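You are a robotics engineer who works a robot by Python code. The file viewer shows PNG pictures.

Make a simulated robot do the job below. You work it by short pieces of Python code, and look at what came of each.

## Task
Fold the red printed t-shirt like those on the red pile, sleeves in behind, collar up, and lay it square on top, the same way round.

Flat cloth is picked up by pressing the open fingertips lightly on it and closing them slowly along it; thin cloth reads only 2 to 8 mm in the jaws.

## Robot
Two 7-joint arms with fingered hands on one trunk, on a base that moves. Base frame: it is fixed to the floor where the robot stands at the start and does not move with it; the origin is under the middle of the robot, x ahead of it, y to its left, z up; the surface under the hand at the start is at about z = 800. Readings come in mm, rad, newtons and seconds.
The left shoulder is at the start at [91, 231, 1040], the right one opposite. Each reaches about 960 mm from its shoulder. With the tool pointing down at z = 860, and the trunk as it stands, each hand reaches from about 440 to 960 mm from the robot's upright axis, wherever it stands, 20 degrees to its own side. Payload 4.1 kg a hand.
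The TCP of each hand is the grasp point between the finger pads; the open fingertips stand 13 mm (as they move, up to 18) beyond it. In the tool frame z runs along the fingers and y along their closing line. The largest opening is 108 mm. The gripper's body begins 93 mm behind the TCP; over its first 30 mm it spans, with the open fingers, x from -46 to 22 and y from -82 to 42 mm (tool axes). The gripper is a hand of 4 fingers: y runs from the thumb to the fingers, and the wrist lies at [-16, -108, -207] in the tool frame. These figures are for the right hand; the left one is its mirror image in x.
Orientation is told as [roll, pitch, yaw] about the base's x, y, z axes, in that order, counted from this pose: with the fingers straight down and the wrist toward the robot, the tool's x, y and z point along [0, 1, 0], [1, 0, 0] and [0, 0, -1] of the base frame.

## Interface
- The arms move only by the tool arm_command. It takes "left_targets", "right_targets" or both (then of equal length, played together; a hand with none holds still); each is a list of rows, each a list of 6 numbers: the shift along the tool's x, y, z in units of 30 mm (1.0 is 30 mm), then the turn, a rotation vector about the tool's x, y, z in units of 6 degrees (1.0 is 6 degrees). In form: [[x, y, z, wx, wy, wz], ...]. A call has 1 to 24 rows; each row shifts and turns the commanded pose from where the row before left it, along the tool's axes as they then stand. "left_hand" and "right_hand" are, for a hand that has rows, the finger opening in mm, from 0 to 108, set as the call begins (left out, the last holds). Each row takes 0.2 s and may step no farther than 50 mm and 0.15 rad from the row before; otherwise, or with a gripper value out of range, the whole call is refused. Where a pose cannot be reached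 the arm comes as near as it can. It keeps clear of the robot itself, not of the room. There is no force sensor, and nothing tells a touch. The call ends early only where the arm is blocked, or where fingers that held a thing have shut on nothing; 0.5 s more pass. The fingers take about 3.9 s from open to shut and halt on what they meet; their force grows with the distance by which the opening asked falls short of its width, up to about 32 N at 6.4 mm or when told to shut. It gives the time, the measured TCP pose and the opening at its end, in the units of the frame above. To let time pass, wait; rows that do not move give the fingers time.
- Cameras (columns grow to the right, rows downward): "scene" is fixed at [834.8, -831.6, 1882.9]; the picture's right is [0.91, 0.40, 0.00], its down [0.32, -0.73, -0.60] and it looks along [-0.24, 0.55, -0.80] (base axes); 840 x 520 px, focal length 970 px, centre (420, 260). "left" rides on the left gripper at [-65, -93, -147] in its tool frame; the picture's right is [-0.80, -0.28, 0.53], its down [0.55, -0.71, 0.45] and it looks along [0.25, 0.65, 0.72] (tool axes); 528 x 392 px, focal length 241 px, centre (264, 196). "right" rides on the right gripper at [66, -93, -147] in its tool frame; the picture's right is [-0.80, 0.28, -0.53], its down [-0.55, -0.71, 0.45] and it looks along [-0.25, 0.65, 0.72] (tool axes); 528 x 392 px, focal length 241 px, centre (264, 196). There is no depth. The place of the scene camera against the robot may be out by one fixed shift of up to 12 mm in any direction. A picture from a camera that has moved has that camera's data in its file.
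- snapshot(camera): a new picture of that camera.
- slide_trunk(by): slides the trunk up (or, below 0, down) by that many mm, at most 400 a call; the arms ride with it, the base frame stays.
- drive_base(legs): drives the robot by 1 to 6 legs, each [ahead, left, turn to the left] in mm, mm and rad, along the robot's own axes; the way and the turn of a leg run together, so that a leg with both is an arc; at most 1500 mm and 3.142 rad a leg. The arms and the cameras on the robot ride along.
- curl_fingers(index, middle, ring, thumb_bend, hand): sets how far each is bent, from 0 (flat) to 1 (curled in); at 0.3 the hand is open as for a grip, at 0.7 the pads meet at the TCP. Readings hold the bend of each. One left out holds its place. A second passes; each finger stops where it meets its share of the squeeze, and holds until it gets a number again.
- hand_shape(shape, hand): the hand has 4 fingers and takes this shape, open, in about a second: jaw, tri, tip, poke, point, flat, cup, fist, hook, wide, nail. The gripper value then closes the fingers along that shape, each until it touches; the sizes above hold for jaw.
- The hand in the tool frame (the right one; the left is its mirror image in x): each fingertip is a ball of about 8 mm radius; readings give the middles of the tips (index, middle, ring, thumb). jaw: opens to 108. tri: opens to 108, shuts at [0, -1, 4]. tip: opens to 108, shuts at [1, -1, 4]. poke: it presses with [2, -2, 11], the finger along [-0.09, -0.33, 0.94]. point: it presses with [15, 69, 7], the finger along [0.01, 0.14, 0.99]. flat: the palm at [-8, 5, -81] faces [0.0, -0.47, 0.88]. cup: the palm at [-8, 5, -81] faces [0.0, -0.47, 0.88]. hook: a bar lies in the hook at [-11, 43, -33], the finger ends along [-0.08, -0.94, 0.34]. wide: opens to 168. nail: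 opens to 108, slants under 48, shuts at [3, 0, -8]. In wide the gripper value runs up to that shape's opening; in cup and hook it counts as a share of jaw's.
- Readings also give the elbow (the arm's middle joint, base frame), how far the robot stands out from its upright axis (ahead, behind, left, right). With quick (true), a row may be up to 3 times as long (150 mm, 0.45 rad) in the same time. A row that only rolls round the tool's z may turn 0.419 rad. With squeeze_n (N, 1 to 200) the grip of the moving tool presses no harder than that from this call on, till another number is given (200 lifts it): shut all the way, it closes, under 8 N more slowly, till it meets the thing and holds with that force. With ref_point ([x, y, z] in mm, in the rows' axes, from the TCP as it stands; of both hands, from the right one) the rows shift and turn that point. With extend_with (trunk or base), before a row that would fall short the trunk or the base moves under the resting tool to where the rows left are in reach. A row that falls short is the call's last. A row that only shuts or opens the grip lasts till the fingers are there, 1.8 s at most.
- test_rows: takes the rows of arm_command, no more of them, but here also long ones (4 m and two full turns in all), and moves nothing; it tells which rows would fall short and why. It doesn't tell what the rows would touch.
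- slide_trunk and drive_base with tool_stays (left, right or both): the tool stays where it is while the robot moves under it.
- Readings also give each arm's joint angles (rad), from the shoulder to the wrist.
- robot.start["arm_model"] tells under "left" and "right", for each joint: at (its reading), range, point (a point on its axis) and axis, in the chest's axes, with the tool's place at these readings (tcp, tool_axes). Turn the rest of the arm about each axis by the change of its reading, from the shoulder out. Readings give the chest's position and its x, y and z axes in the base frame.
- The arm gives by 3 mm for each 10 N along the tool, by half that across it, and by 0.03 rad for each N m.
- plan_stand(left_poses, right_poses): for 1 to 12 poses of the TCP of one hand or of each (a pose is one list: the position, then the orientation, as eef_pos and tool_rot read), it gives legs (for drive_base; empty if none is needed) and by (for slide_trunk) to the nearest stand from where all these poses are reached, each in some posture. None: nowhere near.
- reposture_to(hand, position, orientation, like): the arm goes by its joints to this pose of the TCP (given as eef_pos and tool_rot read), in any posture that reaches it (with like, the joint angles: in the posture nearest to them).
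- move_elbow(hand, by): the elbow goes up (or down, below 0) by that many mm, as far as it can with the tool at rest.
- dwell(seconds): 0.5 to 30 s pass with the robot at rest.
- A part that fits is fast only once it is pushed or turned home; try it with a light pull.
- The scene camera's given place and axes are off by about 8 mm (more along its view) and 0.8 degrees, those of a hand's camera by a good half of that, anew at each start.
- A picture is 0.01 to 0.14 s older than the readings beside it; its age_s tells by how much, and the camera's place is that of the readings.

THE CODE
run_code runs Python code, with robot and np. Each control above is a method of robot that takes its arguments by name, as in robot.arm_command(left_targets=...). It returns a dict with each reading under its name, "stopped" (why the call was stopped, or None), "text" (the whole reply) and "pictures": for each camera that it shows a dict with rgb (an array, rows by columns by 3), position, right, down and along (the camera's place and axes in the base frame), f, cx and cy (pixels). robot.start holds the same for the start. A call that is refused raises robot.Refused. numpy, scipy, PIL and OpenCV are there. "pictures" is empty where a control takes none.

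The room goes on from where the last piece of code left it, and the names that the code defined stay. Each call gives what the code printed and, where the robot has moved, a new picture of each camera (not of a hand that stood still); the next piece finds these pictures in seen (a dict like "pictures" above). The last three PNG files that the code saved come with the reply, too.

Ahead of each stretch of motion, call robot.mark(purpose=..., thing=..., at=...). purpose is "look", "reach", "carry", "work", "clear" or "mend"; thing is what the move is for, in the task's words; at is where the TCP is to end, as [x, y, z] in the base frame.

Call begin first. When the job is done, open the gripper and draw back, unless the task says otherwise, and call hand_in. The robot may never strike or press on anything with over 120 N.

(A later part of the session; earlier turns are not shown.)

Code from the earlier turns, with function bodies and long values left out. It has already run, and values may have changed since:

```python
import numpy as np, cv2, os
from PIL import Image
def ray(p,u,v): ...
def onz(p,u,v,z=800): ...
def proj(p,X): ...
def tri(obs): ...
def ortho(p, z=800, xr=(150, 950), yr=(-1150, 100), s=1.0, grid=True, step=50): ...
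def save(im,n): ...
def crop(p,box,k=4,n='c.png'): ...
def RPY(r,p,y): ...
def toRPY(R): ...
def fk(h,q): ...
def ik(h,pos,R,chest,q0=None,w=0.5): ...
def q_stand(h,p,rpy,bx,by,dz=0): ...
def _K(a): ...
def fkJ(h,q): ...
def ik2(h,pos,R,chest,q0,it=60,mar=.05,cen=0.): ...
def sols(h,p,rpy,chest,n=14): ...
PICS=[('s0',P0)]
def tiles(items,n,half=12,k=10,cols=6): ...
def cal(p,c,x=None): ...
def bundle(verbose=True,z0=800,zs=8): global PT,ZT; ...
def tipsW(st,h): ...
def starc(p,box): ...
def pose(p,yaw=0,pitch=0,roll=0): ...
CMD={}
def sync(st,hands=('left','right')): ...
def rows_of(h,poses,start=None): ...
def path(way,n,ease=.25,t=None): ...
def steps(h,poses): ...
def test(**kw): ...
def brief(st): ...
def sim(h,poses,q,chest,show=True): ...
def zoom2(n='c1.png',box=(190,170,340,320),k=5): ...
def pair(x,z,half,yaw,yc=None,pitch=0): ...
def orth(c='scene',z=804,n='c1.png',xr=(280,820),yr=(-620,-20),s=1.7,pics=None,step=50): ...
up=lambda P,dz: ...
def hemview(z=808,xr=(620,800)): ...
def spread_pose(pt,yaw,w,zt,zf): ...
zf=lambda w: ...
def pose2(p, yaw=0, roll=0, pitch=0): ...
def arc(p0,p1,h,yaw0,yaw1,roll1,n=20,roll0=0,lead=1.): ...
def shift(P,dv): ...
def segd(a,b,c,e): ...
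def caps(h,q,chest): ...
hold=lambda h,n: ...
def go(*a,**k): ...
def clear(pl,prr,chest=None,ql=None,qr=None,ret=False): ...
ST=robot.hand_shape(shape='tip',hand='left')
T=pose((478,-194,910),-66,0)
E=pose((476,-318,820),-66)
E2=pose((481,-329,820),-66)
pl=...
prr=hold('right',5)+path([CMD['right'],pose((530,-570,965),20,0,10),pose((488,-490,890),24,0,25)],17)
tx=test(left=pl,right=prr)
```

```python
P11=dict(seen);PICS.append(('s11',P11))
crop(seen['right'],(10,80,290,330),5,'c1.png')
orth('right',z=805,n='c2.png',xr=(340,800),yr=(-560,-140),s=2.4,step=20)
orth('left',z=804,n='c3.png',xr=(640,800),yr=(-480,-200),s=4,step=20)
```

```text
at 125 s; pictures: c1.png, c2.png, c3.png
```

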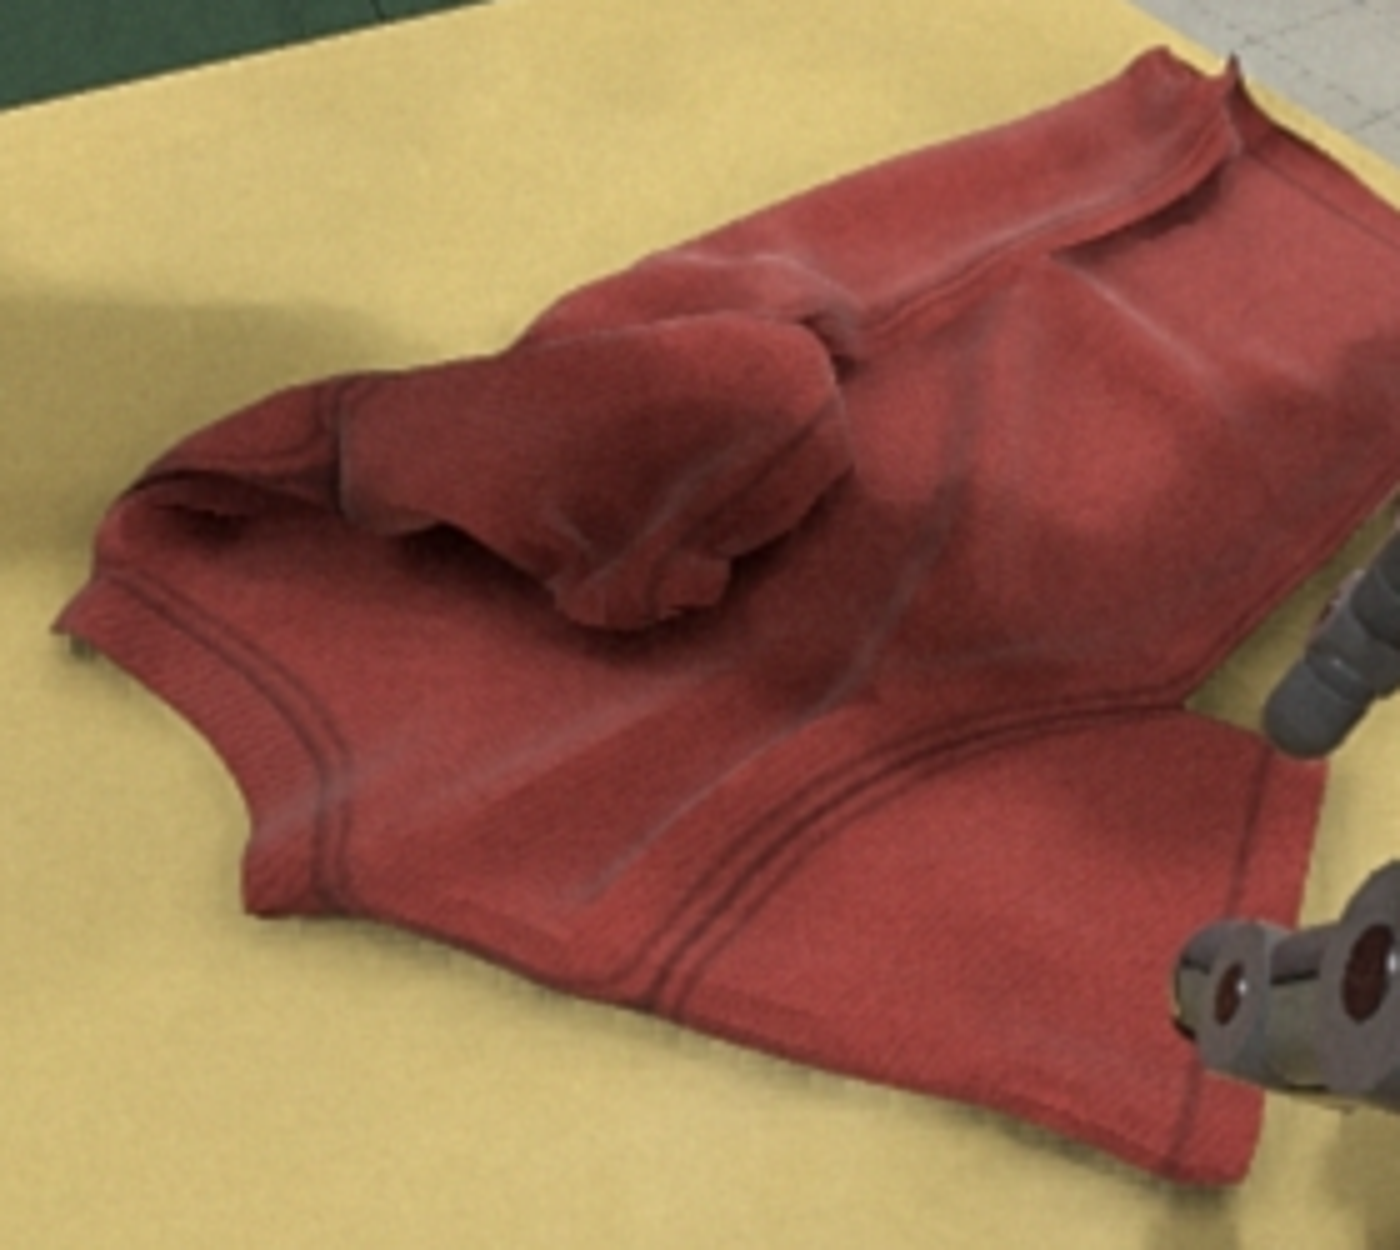

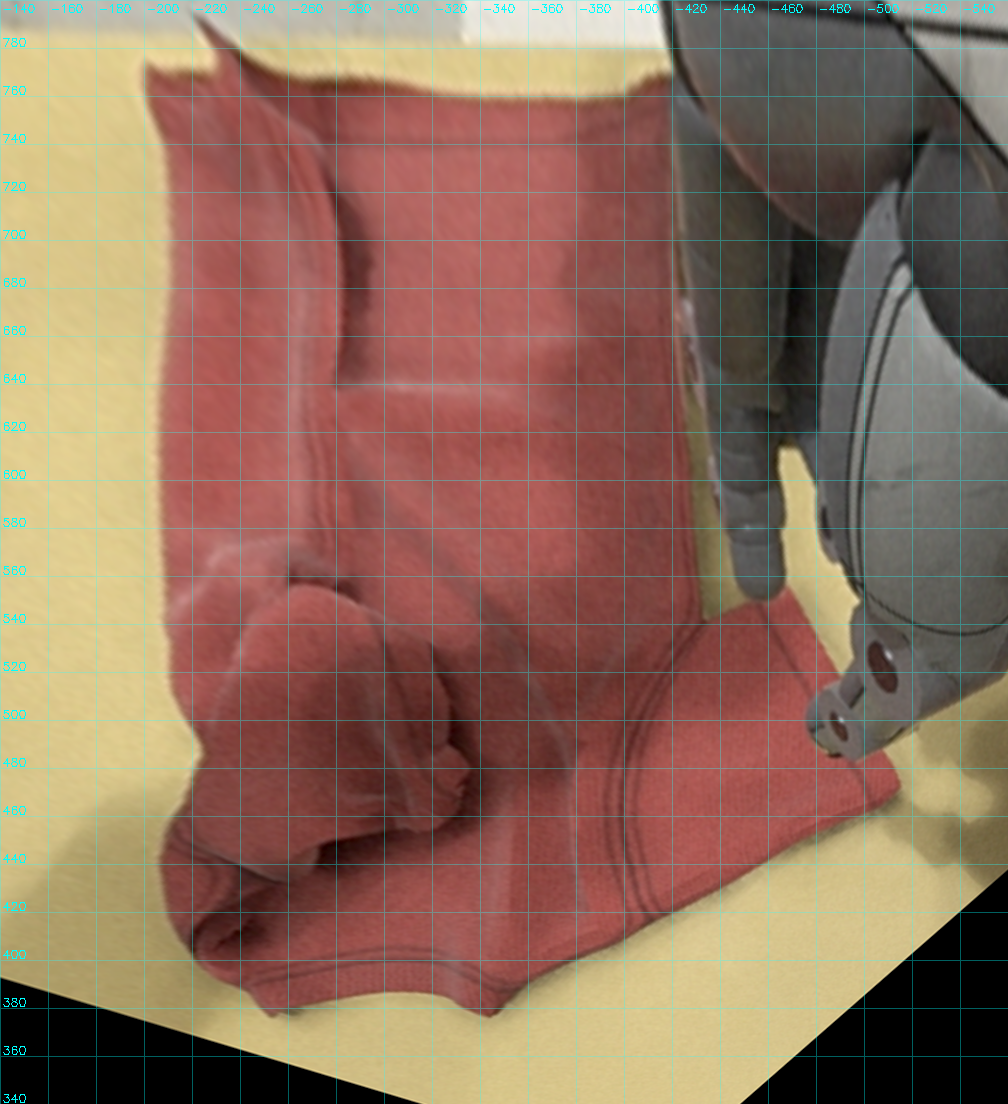

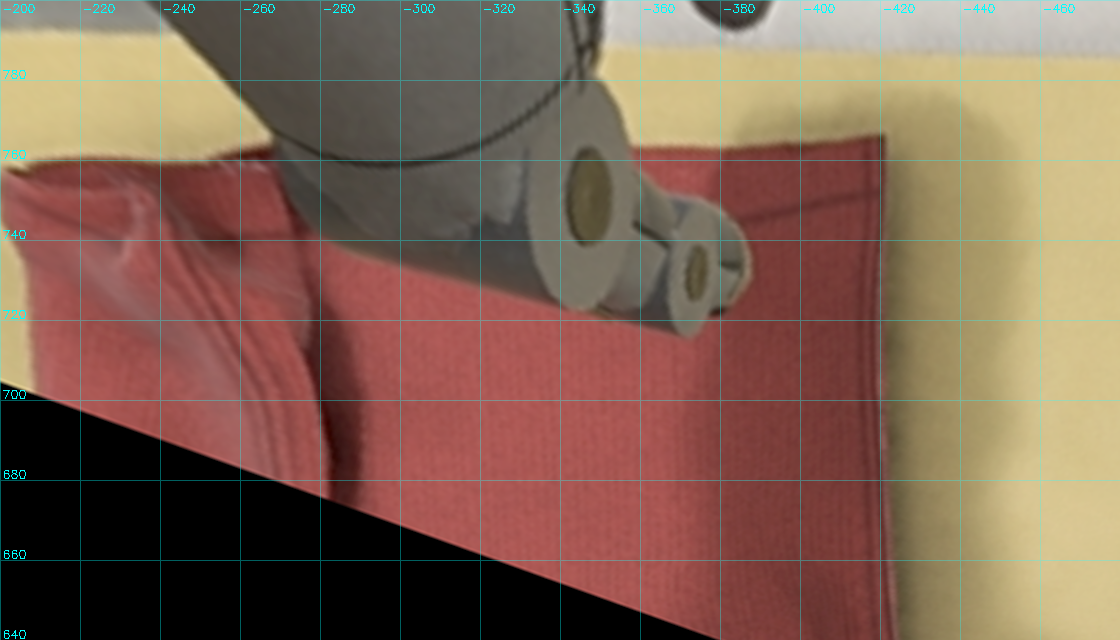

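```python
RS=pose((496,-491,811.2),28,-1.5,25);LF=pose((726,-411.5,811),-2,-2);LF1=(LF[0]+[-6,0,0],LF[1])
pl=path([CMD['left'],up(LF,15),LF],8);prr=path([CMD['right'],up(RS,15),RS],8)
LT=pose2((719,-372,846),-14,-30);LE=pose2((713,-336,826),-22,-58)
RT=pose2((491,-378,908),24,2);RI=pose2((489,-328,876),22,-20)
aL=path([LF1,pose2((720,-402,834),-7,-12),LT,pose2((716,-350,841),-19,-46),LE],18,t=[0,1,2,3,4])
aR=path([RS,pose((495,-470,865),27,0,18),pose((493,-425,898),25,0,9),RT,RI],18,t=[0,1.1,2.1,3,4])
clear((pl+aL)[1::2],(prr+aR)[1::2]);tx=test(left=pl[3::4]+aL,right=prr[3::4]+aR);print(tx,steps('left',pl+aL),steps('right',prr+aR))
```

```text
66:wrist/fing 63:wrist/fing 61:wrist/fing 62:wrist/fing 64:wrist/fing 69:wrist/fing 77:cam/fing 85:cam/fing 92:cam/fing 95:cam/fing 87:cam/fing 75:cam/fing 69:cam/fing | lowest (829, 'Lw7') | pile (20, 'Rhand') | elbows z (1100, 1082) (946, 1135)
every row is in reach
left fingertips at the last pose, as now bent (base frame): [[736.0, -346.0, 829.0], [714.0, -289.0, 843.0], [717.0, -272.0, 832.0], [692.0, -335.0, 814.0]]
right fingertips at the last pose, as now bent (base frame): [[511.0, -322.0, 868.0], [489.0, -320.0, 926.0], [492.0, -334.0, 941.0], [468.0, -339.0, 875.0]] (np.float64(12.2), np.float64(0.094)) (np.float64(16.7), np.float64(0.107))
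at 125 s; pictures: scene
```

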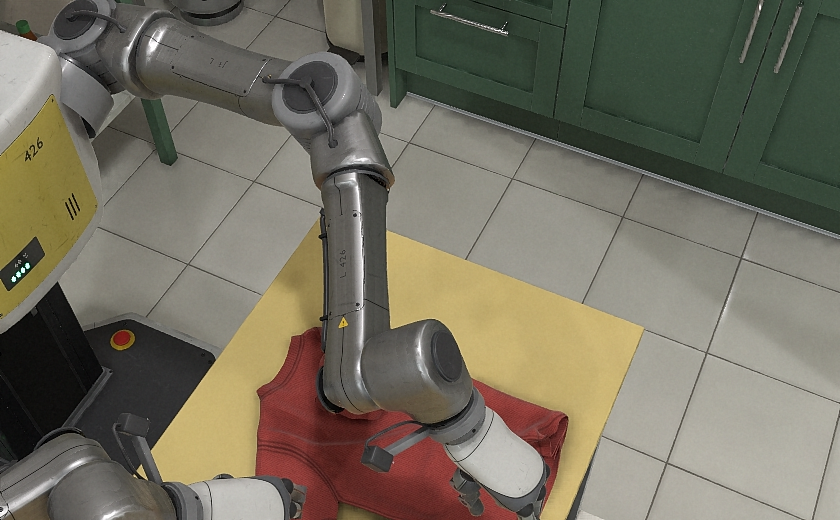

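```python
robot.mark(purpose="reach",thing="right sleeve and right hem corner of the red printed t-shirt",at=[496,-491,811])
go(pl,prr)
robot.mark(purpose="work",thing="fold the right side of the red printed t-shirt in",at=[496,-491,811])
go(path([LF,LF1],5,ease=0)+[LF1]*3,[RS]*8,0,0);print(ST['left_fingertips'],ST['right_fingertips'],ST['right_elbow'])
```

```text
t 127.4 stopped None trunk [-77.6, -308.7, 1015.0]
left [ 726.7 -413.6  814. ] err [ 0.7 -2.1  3. ] rpy [ 0.2 -1.5 -2. ] w 32.0 tipz [802.  856.5 865.7 802.3] q [ 1.71  0.26 -1.69  1.09  1.19 -1.01  1.37]
right [ 496.8 -492.1  814.9] err [ 0.8 -1.1  3.7] rpy [25.  -1.6 28.4] w 30.6 tipz [803.8 848.3 850.1 803.2] q [ 1.16  1.38 -1.26  2.2   1.43 -0.59  0.78]
t 129.4 stopped None trunk [-77.4, -308.6, 1014.6]
left [ 721.2 -414.   814.3] err [ 1.2 -2.5  3.3] rpy [ 0.1 -1.5 -2. ] w 0.0 tipz [802.3 861.6 869.4 802.5] q [ 1.72  0.27 -1.69  1.12  1.18 -1.02  1.39]
right [ 497.2 -491.8  814.2] err [ 1.2 -0.8  3. ] rpy [25.  -1.6 28.4] w 0.0 tipz [803.7 852.5 852.3 802.6] q [ 1.16  1.38 -1.26  2.2   1.42 -0.59  0.78]
[[-2.3, 3.2, 4.1], [8.6, -4.0, -55.4], [27.4, -8.4, -63.3], [-0.4, -12.1, 3.5]] [[2.8, 3.2, 4.2], [-8.9, -4.3, -55.4], [-27.1, -7.6, -63.7], [0.8, -10.7, 4.0]] [204.0, -873.0, 1053.0]
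at 129 s; pictures: scene, right, left
```

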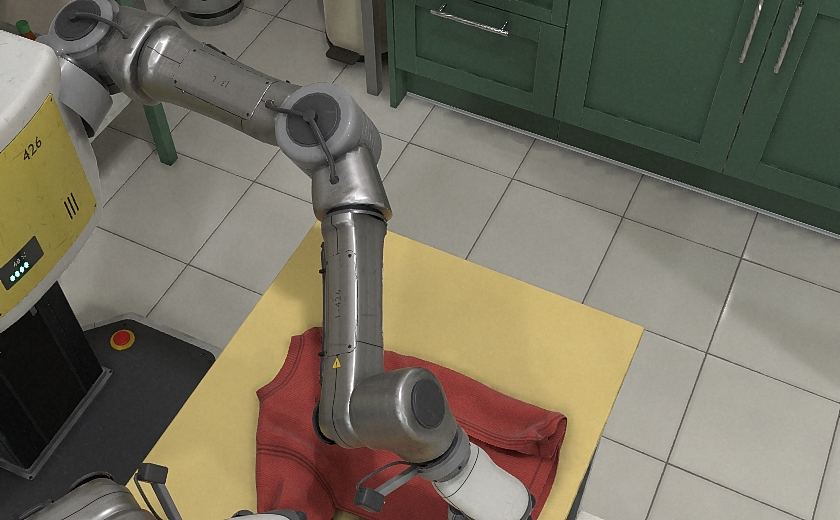

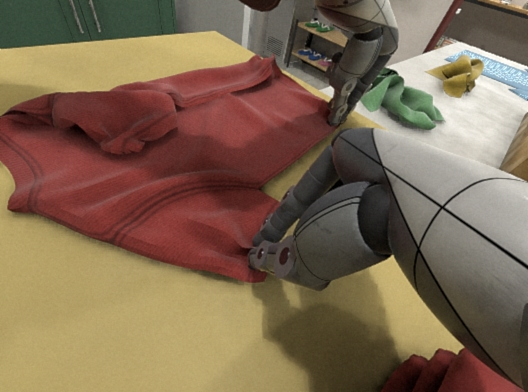

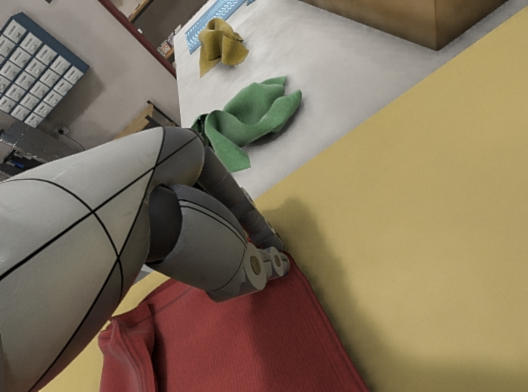

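```python
zoom2('c2.png')
robot.mark(purpose="work",thing="fold the right side of the red printed t-shirt in",at=[489,-328,876])
go(aL,aR);print(ST['left_elbow'],ST['right_elbow'])
```

```text
t 134.3 stopped None trunk [-75.1, -306.8, 1013.7]
left [ 714.9 -337.5  823.4] err [ 1.9 -1.5 -2.6] rpy [-56.1 -18.  -12.2] w 0.0 tipz [816.  840.9 830.4 811.3] q [ 1.23  0.71 -1.38  1.42  1.12  0.    1.25]
right [ 489.9 -328.3  875.4] err [ 0.9 -0.3 -0.6] rpy [-18.9   7.1  21.1] w 0.0 tipz [862.7 930.4 942.8 865.1] q [ 1.71  0.74 -1.46  2.18  1.14 -1.54  1.34]
[355.0, 80.0, 955.0] [368.0, -651.0, 1128.0]
at 134 s; pictures: scene, right, left, c2.png
```

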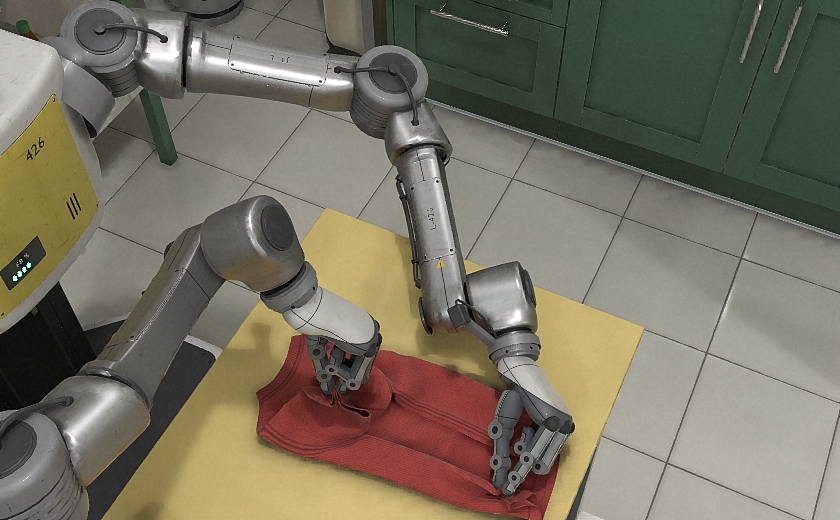

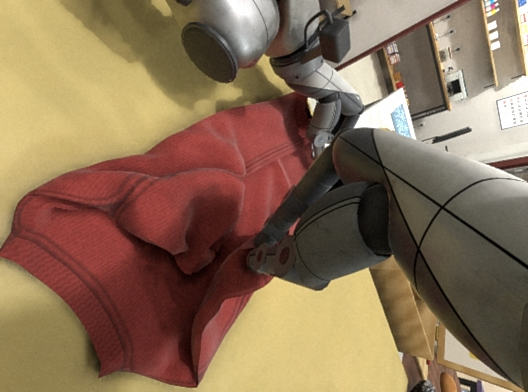

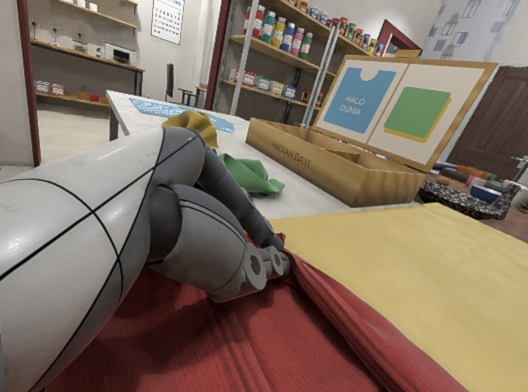

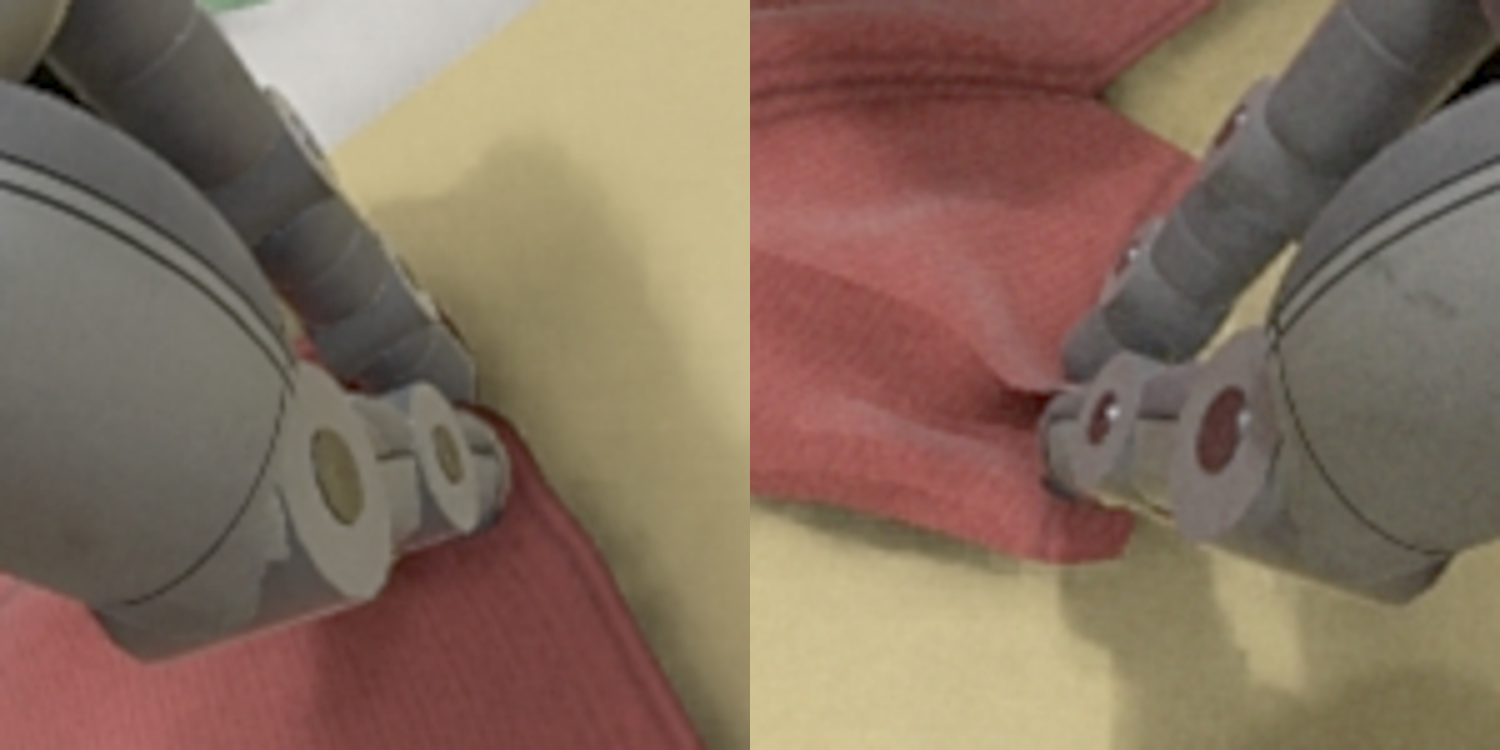

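```python
orth(z=806,xr=(340,800),yr=(-460,-140),s=2.4,step=20)
crop(seen['scene'],(240,320,590,520),4,'c2.png')
orth('right',z=806,n='c3.png',xr=(360,780),yr=(-420,-140),s=2.4,step=20)
```

```text
at 134 s; pictures: c1.png, c2.png, c3.png
```

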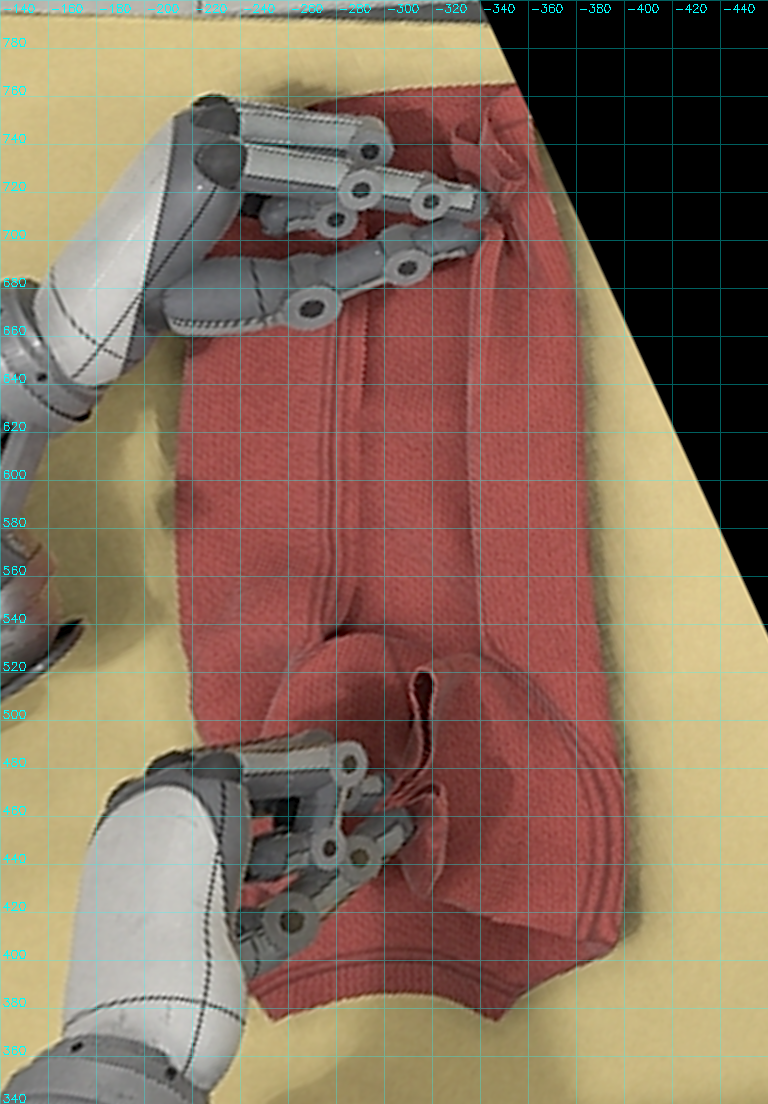

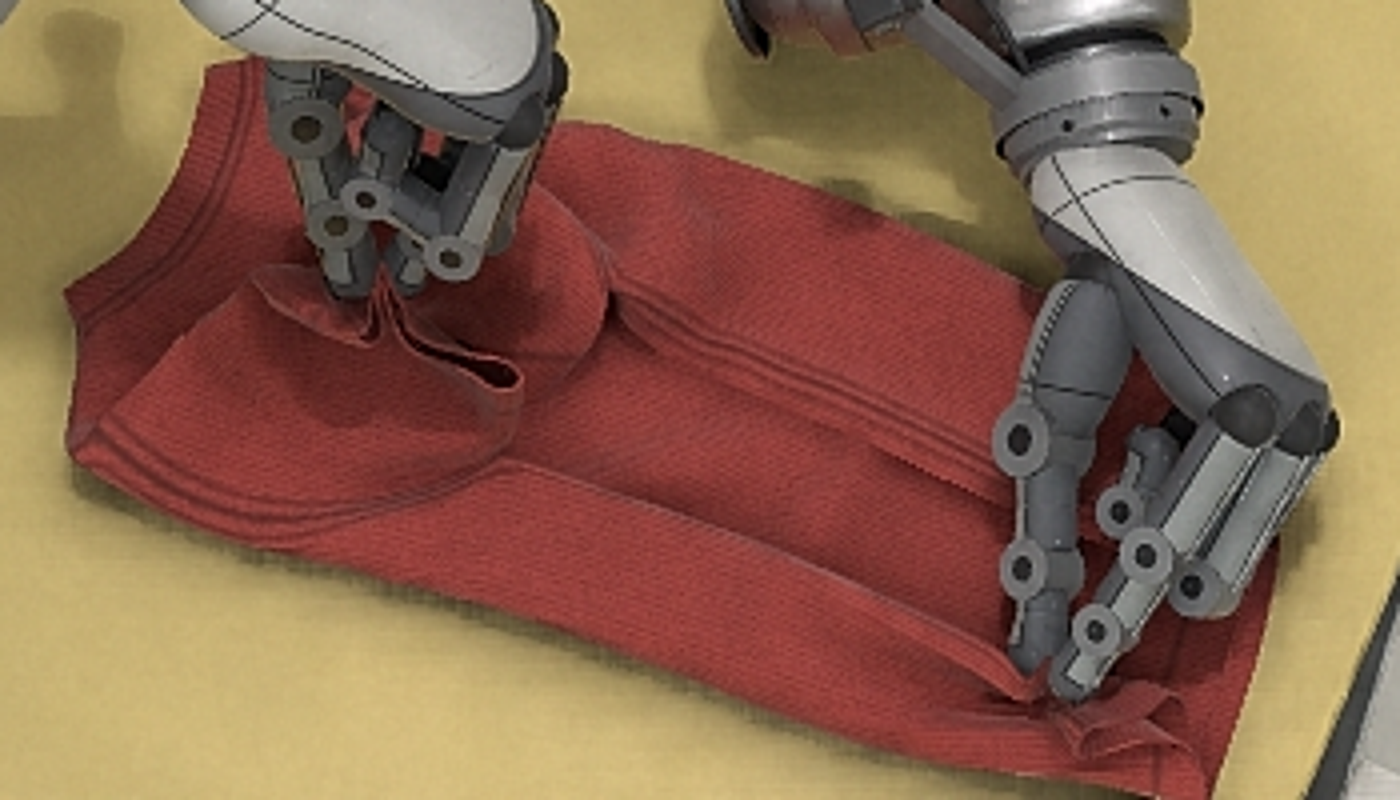

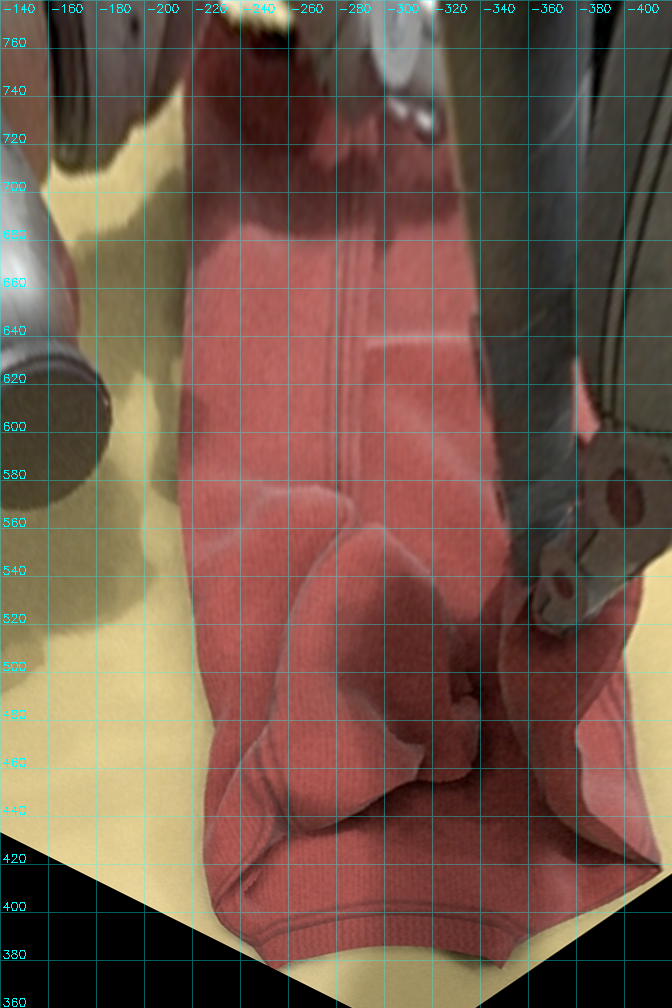

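```python
L_a=pose2((716,-322,828),-22,-58)
pl=path([CMD['left'],L_a],4)+path([L_a,pose2((722,-295,866),-24,-42),pose((738,-225,930),-30,0,0)],14,t=[0,1,3.2])
RE=pose2((488,-283,856),22,-82)
prr=hold('right',6)+path([CMD['right'],pose2((488,-306,872),22,-52),RE],12,t=[0,1,2])
clear(pl,prr);tx=test(left=pl,right=prr);print(tx,steps('left',pl),steps('right',prr))
```

```text
71:cam/fing 74:cam/fing 77:cam/fing 79:cam/fing 79:cam/fing 79:cam/fing 78:cam/fing 78:wrist/fing 74:wrist/fing 73:wrist/hand 73:fore/wrist 56:fore/wrist 59:fore/wrist 76:fore/wrist 100:fore/wrist 118:elb/w7 132:elb/w7 133:elb/fore | lowest (820, 'Lwrist') | pile (190, 'Relb') | elbows z (952, 1136) (1211, 1167)
every row is in reach
left fingertips at the last pose, as now bent (base frame): [[742.0, -230.0, 924.0], [743.0, -218.0, 991.0], [751.0, -201.0, 999.0], [730.0, -222.0, 925.0]]
right fingertips at the last pose, as now bent (base frame): [[491.0, -287.0, 852.0], [490.0, -221.0, 873.0], [494.0, -217.0, 891.0], [478.0, -288.0, 859.0]] (np.float64(13.4), np.float64(0.096)) (np.float64(6.0), np.float64(0.117))
at 137 s; pictures: scene
```

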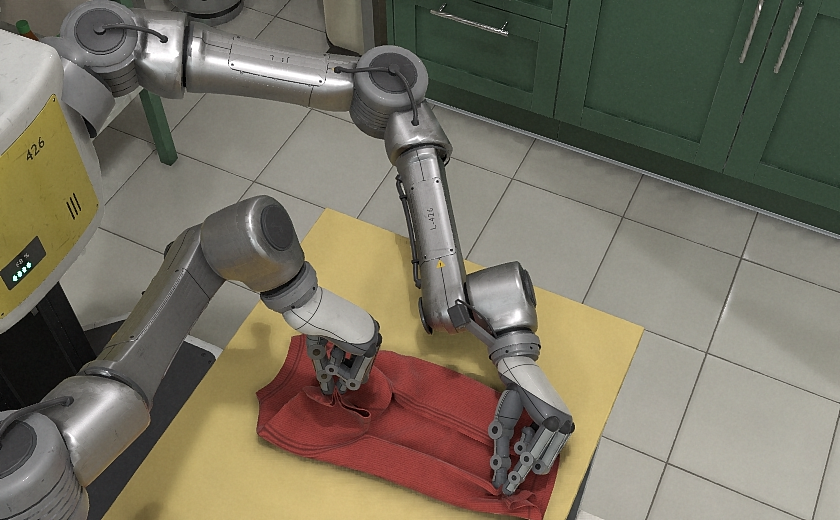

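```python
robot.mark(purpose="clear",thing="right side of the red printed t-shirt",at=[738,-225,930])
go(pl,lw=32)
prr=prr[6:]
clear(hold('left',6),prr[1::2])
ql=np.array(ST['left_joint angles']);ch=np.array(ST['chest position']);qr=np.array(ST['right_joint angles']);mn=1e9
for a in prr[1::2]:
    qr,_,_=ik2('right',*a,ch,qr,cen=.05,it=30);A=caps('left',ql,ch);B=caps('right',qr,ch)
    mn=min(mn,min(segd(*A[i][:2],*B[j][:2])-A[i][2]-B[j][2] for i in A for j in B))
print(mn,ST['left_elbow'])
if mn>20:
    robot.mark(purpose="work",thing="fold the right sleeve of the red printed t-shirt in",at=[488,-283,856])
    go(right=prr)
```

```text
t 142.5 stopped None trunk [-75.0, -307.0, 1013.2]
left [ 740.4 -226.6  927.6] err [ 2.4 -1.6 -2.4] rpy [ -0.3   0.6 -30.1] w 33.5 tipz [914.8 970.7 979.1 916.2] q [ 2.09  0.58 -2.58  1.03  0.    0.57  2.59]
right [ 490.  -328.8  875.1] err [ 1.  -0.8 -0.9] rpy [-18.9   7.1  21.1] w 0.0 tipz [862.4 930.1 942.5 864.8] q [ 1.71  0.74 -1.46  2.18  1.14 -1.54  1.34]
117:cam/hand 103:elb/w7 77:elb/w7 79:elb/w7 106:elb/w7 125:elb/w7 | lowest (827, 'Rcam') | pile (201, 'Relb') | elbows z (1213, 1148) (1197, 1162)
91.75745383129166 [346.0, -41.0, 1224.0]
t 146.1 stopped None trunk [-75.1, -305.8, 1013.7]
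left [ 740.5 -225.8  927.5] err [ 2.5 -0.8 -2.5] rpy [ -0.3   0.5 -30.1] w 33.5 tipz [914.8 970.6 979.  916.1] q [ 2.09  0.57 -2.58  1.03  0.    0.57  2.59]
right [ 489.  -283.3  854.6] err [ 1.  -0.3 -1.4] rpy [-81.6  21.4   3.2] w 0.0 tipz [843.4 864.  883.1 850.3] q [ 2.    0.01 -1.95  1.58  1.47 -1.95  0.97]
at 146 s; pictures: scene, right, left
```

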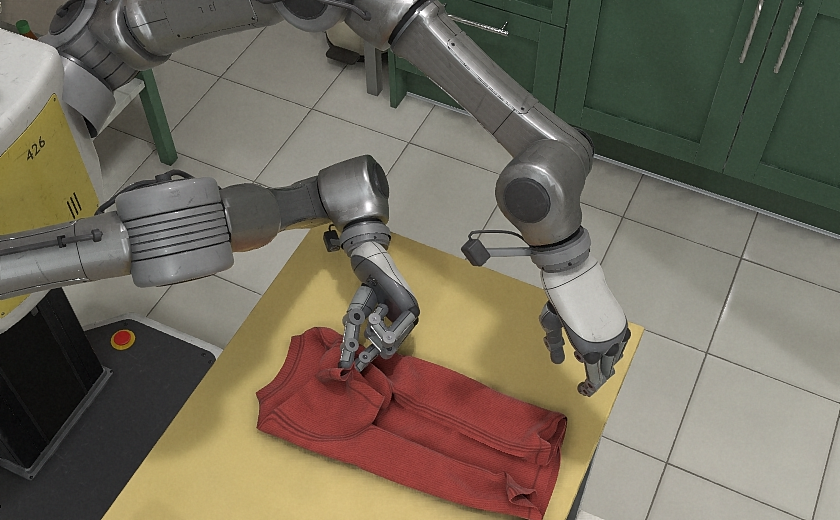

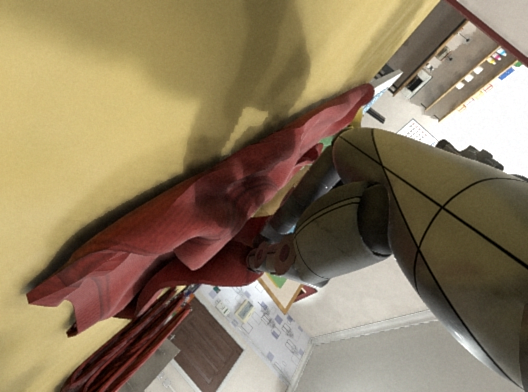

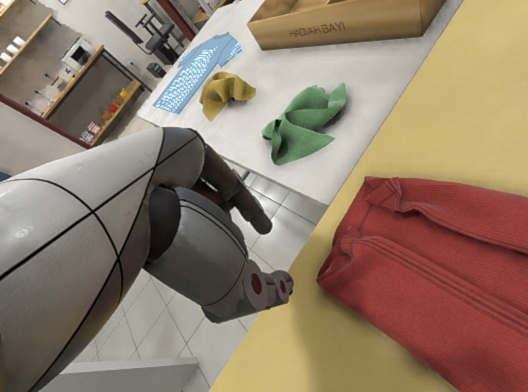

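```python
orth(z=806,xr=(340,800),yr=(-460,-140),s=2.4,step=20)
crop(seen['scene'],(240,300,590,520),4,'c2.png')
im=Image.fromarray(seen['right']['rgb']).rotate(-148,Image.BICUBIC,center=(200,240)).crop((0,140,420,330)).resize((1680,760),Image.BICUBIC);save((255*(np.array(im)/255.)**.7).astype(np.uint8),'c3.png')
```

```text
at 146 s; pictures: c1.png, c2.png, c3.png
```

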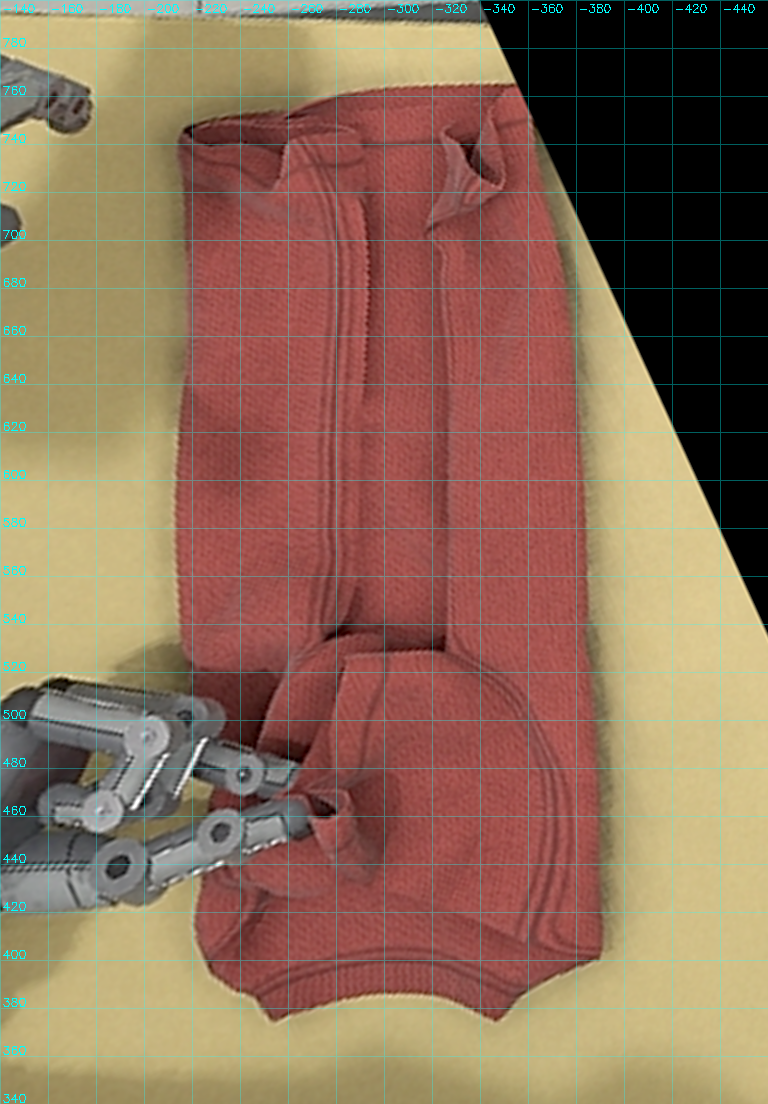

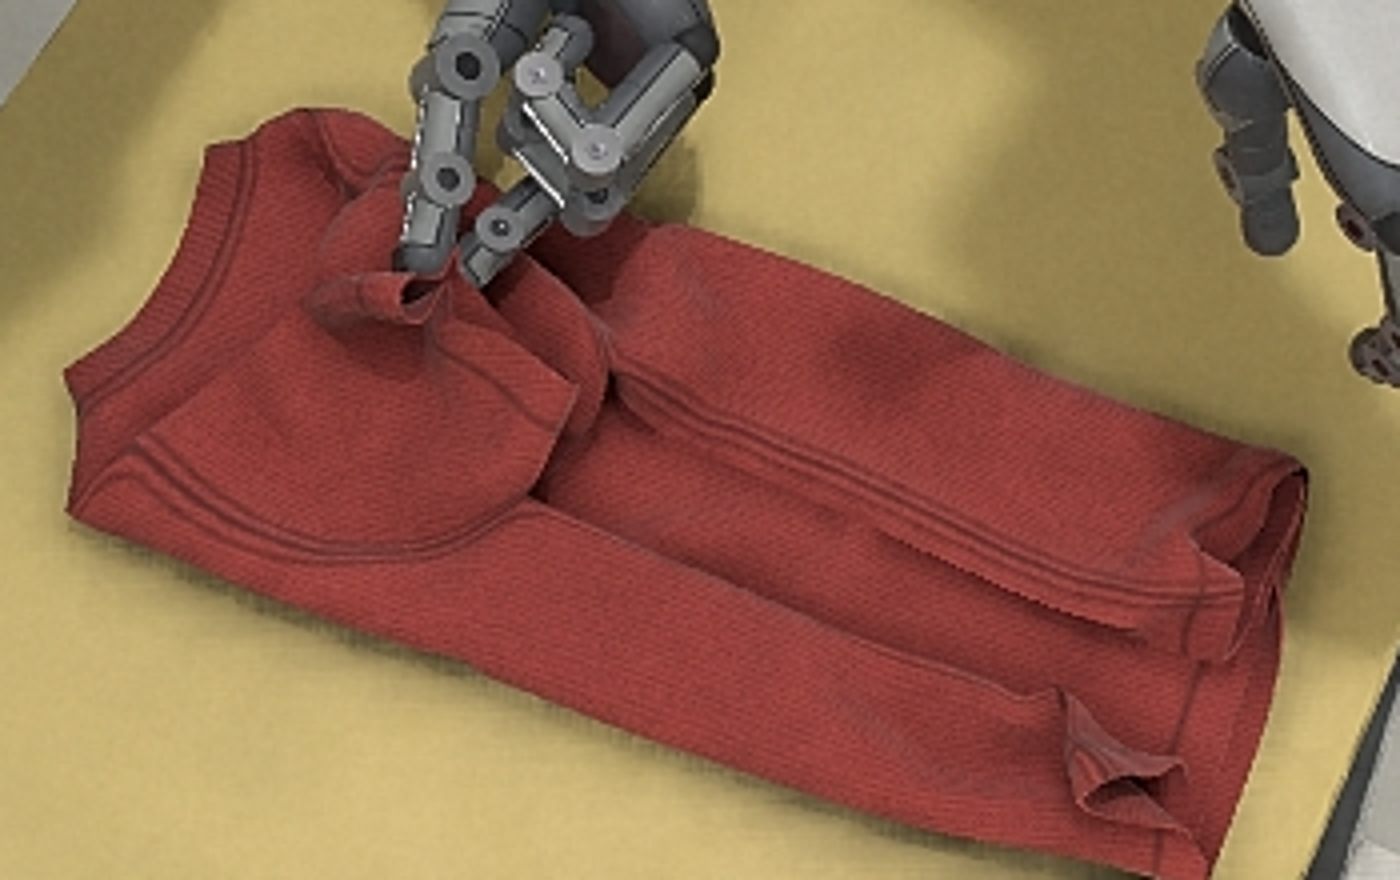

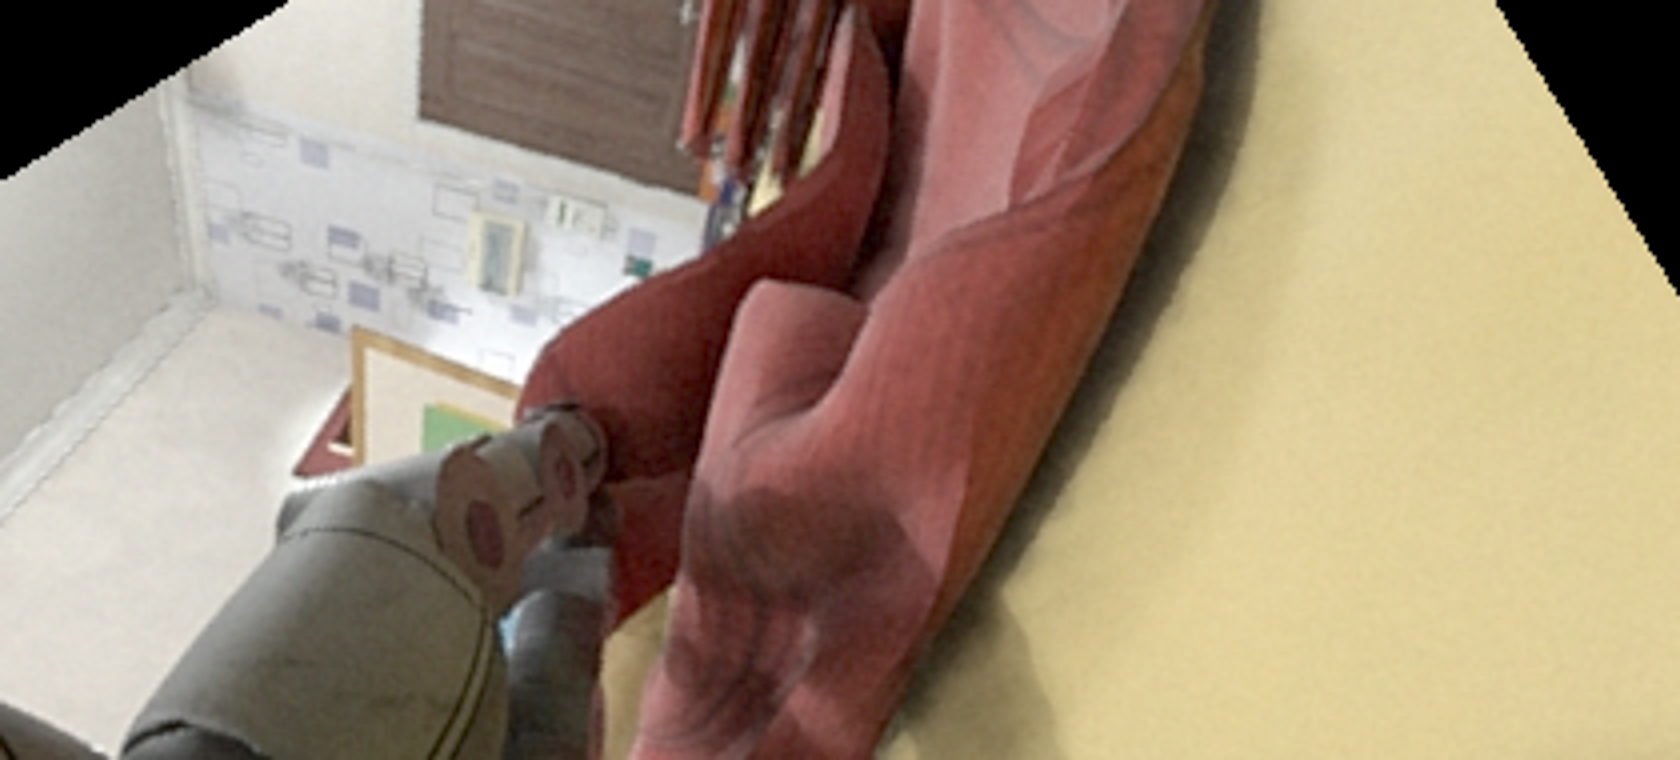

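```python
h1=path([CMD['right'],pose2((488,-272,844),22,-82)],3)
h2=path([h1[-1],pose2((488,-250,846),22,-80),pose2((492,-238,868),22,-66),pose2((505,-270,910),22,-30),pose2((520,-340,925),24,0)],18,ease=.12,t=[0,4,7,12,18])
clear(hold('left',11),(h1+h2)[::2]);tx=test(right=h1+h2);print(tx,steps('right',h1+h2))
if tx.startswith('every'):
    robot.mark(purpose="work",thing="fold the right sleeve of the red printed t-shirt in",at=[488,-272,844])
    go(right=h1,show=False)
    robot.mark(purpose="clear",thing="right sleeve of the red printed t-shirt",at=[520,-340,925])
    go(right=h2,rw=36)
```

```text
142:elb/w7 140:elb/fore 134:elb/fore 126:elb/fore 88:elb/w7 38:elb/w7 34:elb/w7 75:cam/hand 69:cam/hand 83:cam/hand 98:cam/fing | lowest (815, 'Rcam') | pile (235, 'Rfore') | elbows z (1214, 1148) (1190, 1187)
every row is in reach
right fingertips at the last pose, as now bent (base frame): [[520.0, -337.0, 920.0], [522.0, -349.0, 988.0], [527.0, -368.0, 995.0], [510.0, -345.0, 919.0]] (np.float64(14.8), np.float64(0.139))
t 154.3 stopped None trunk [-75.1, -307.4, 1014.8]
left [ 740.2 -227.4  927.8] err [ 2.2 -2.4 -2.2] rpy [ -0.2   0.6 -30.1] w 33.5 tipz [915.  970.9 979.4 916.4] q [ 2.09  0.57 -2.58  1.04  0.    0.56  2.59]
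right [ 520.3 -340.6  924.7] err [ 0.3 -0.6 -0.3] rpy [ 0.   0.2 24.1] w 36.4 tipz [912.7 968.4 976.1 914. ] q [ 1.8   0.98 -1.54  2.18  1.18 -1.08  1.34]
at 154 s; pictures: scene, right
```

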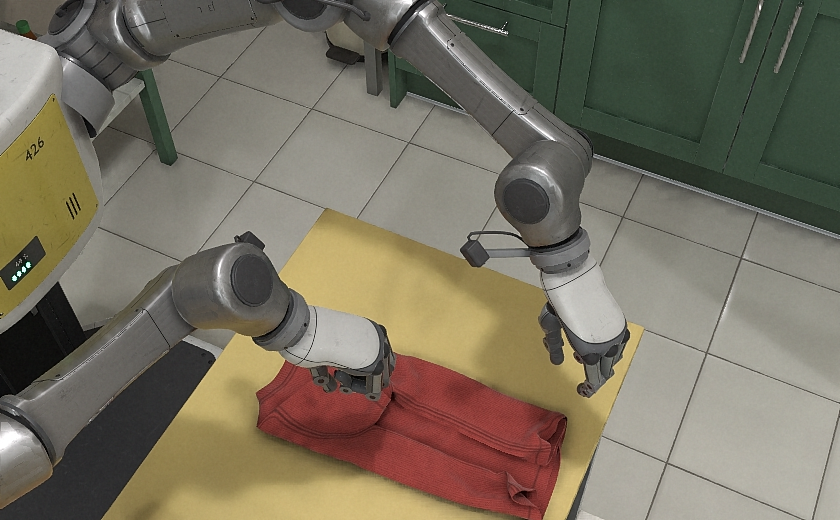

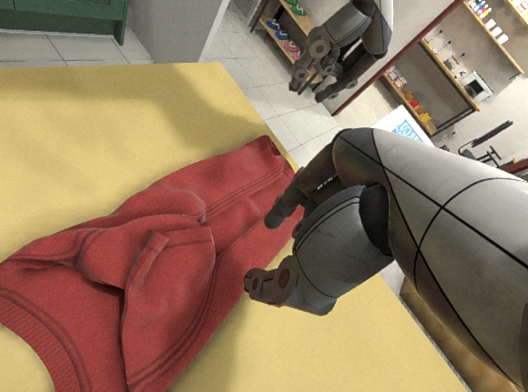

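```python
P12=dict(seen);PICS.append(('s12',P12))
im=Image.fromarray(seen['right']['rgb']).crop((0,120,310,392)).resize((1240,1088),Image.BICUBIC);save((255*(np.array(im)/255.)**.75).astype(np.uint8),'c1.png')
orth(z=806,n='c2.png',xr=(340,800),yr=(-460,-140),s=2.4,step=20)
sn=robot.snapshot(camera='left');seen['left']=sn['pictures']['left'];P12['left']=seen['left']
kw=dict(z=807,xr=(660,800),yr=(-400,-190),s=4,step=20)
save((255*(np.hstack([ortho(cal(seen['left'],'left'),**kw),ortho(cal(seen['scene'],'scene'),**kw)])/255.)**.7).astype(np.uint8),'c3.png')
pr=cal(seen['right'],'right');ps=cal(seen['scene'],'scene')
print(tri([(pr,213,237),(ps,379,425)]))
```

```text
(array([ 544.60284414, -318.35525219,  815.33847231]), [array([0.7, 8.3]), array([ 5.9, -5.1])])
at 154 s; pictures: c1.png, c2.png, c3.png
```

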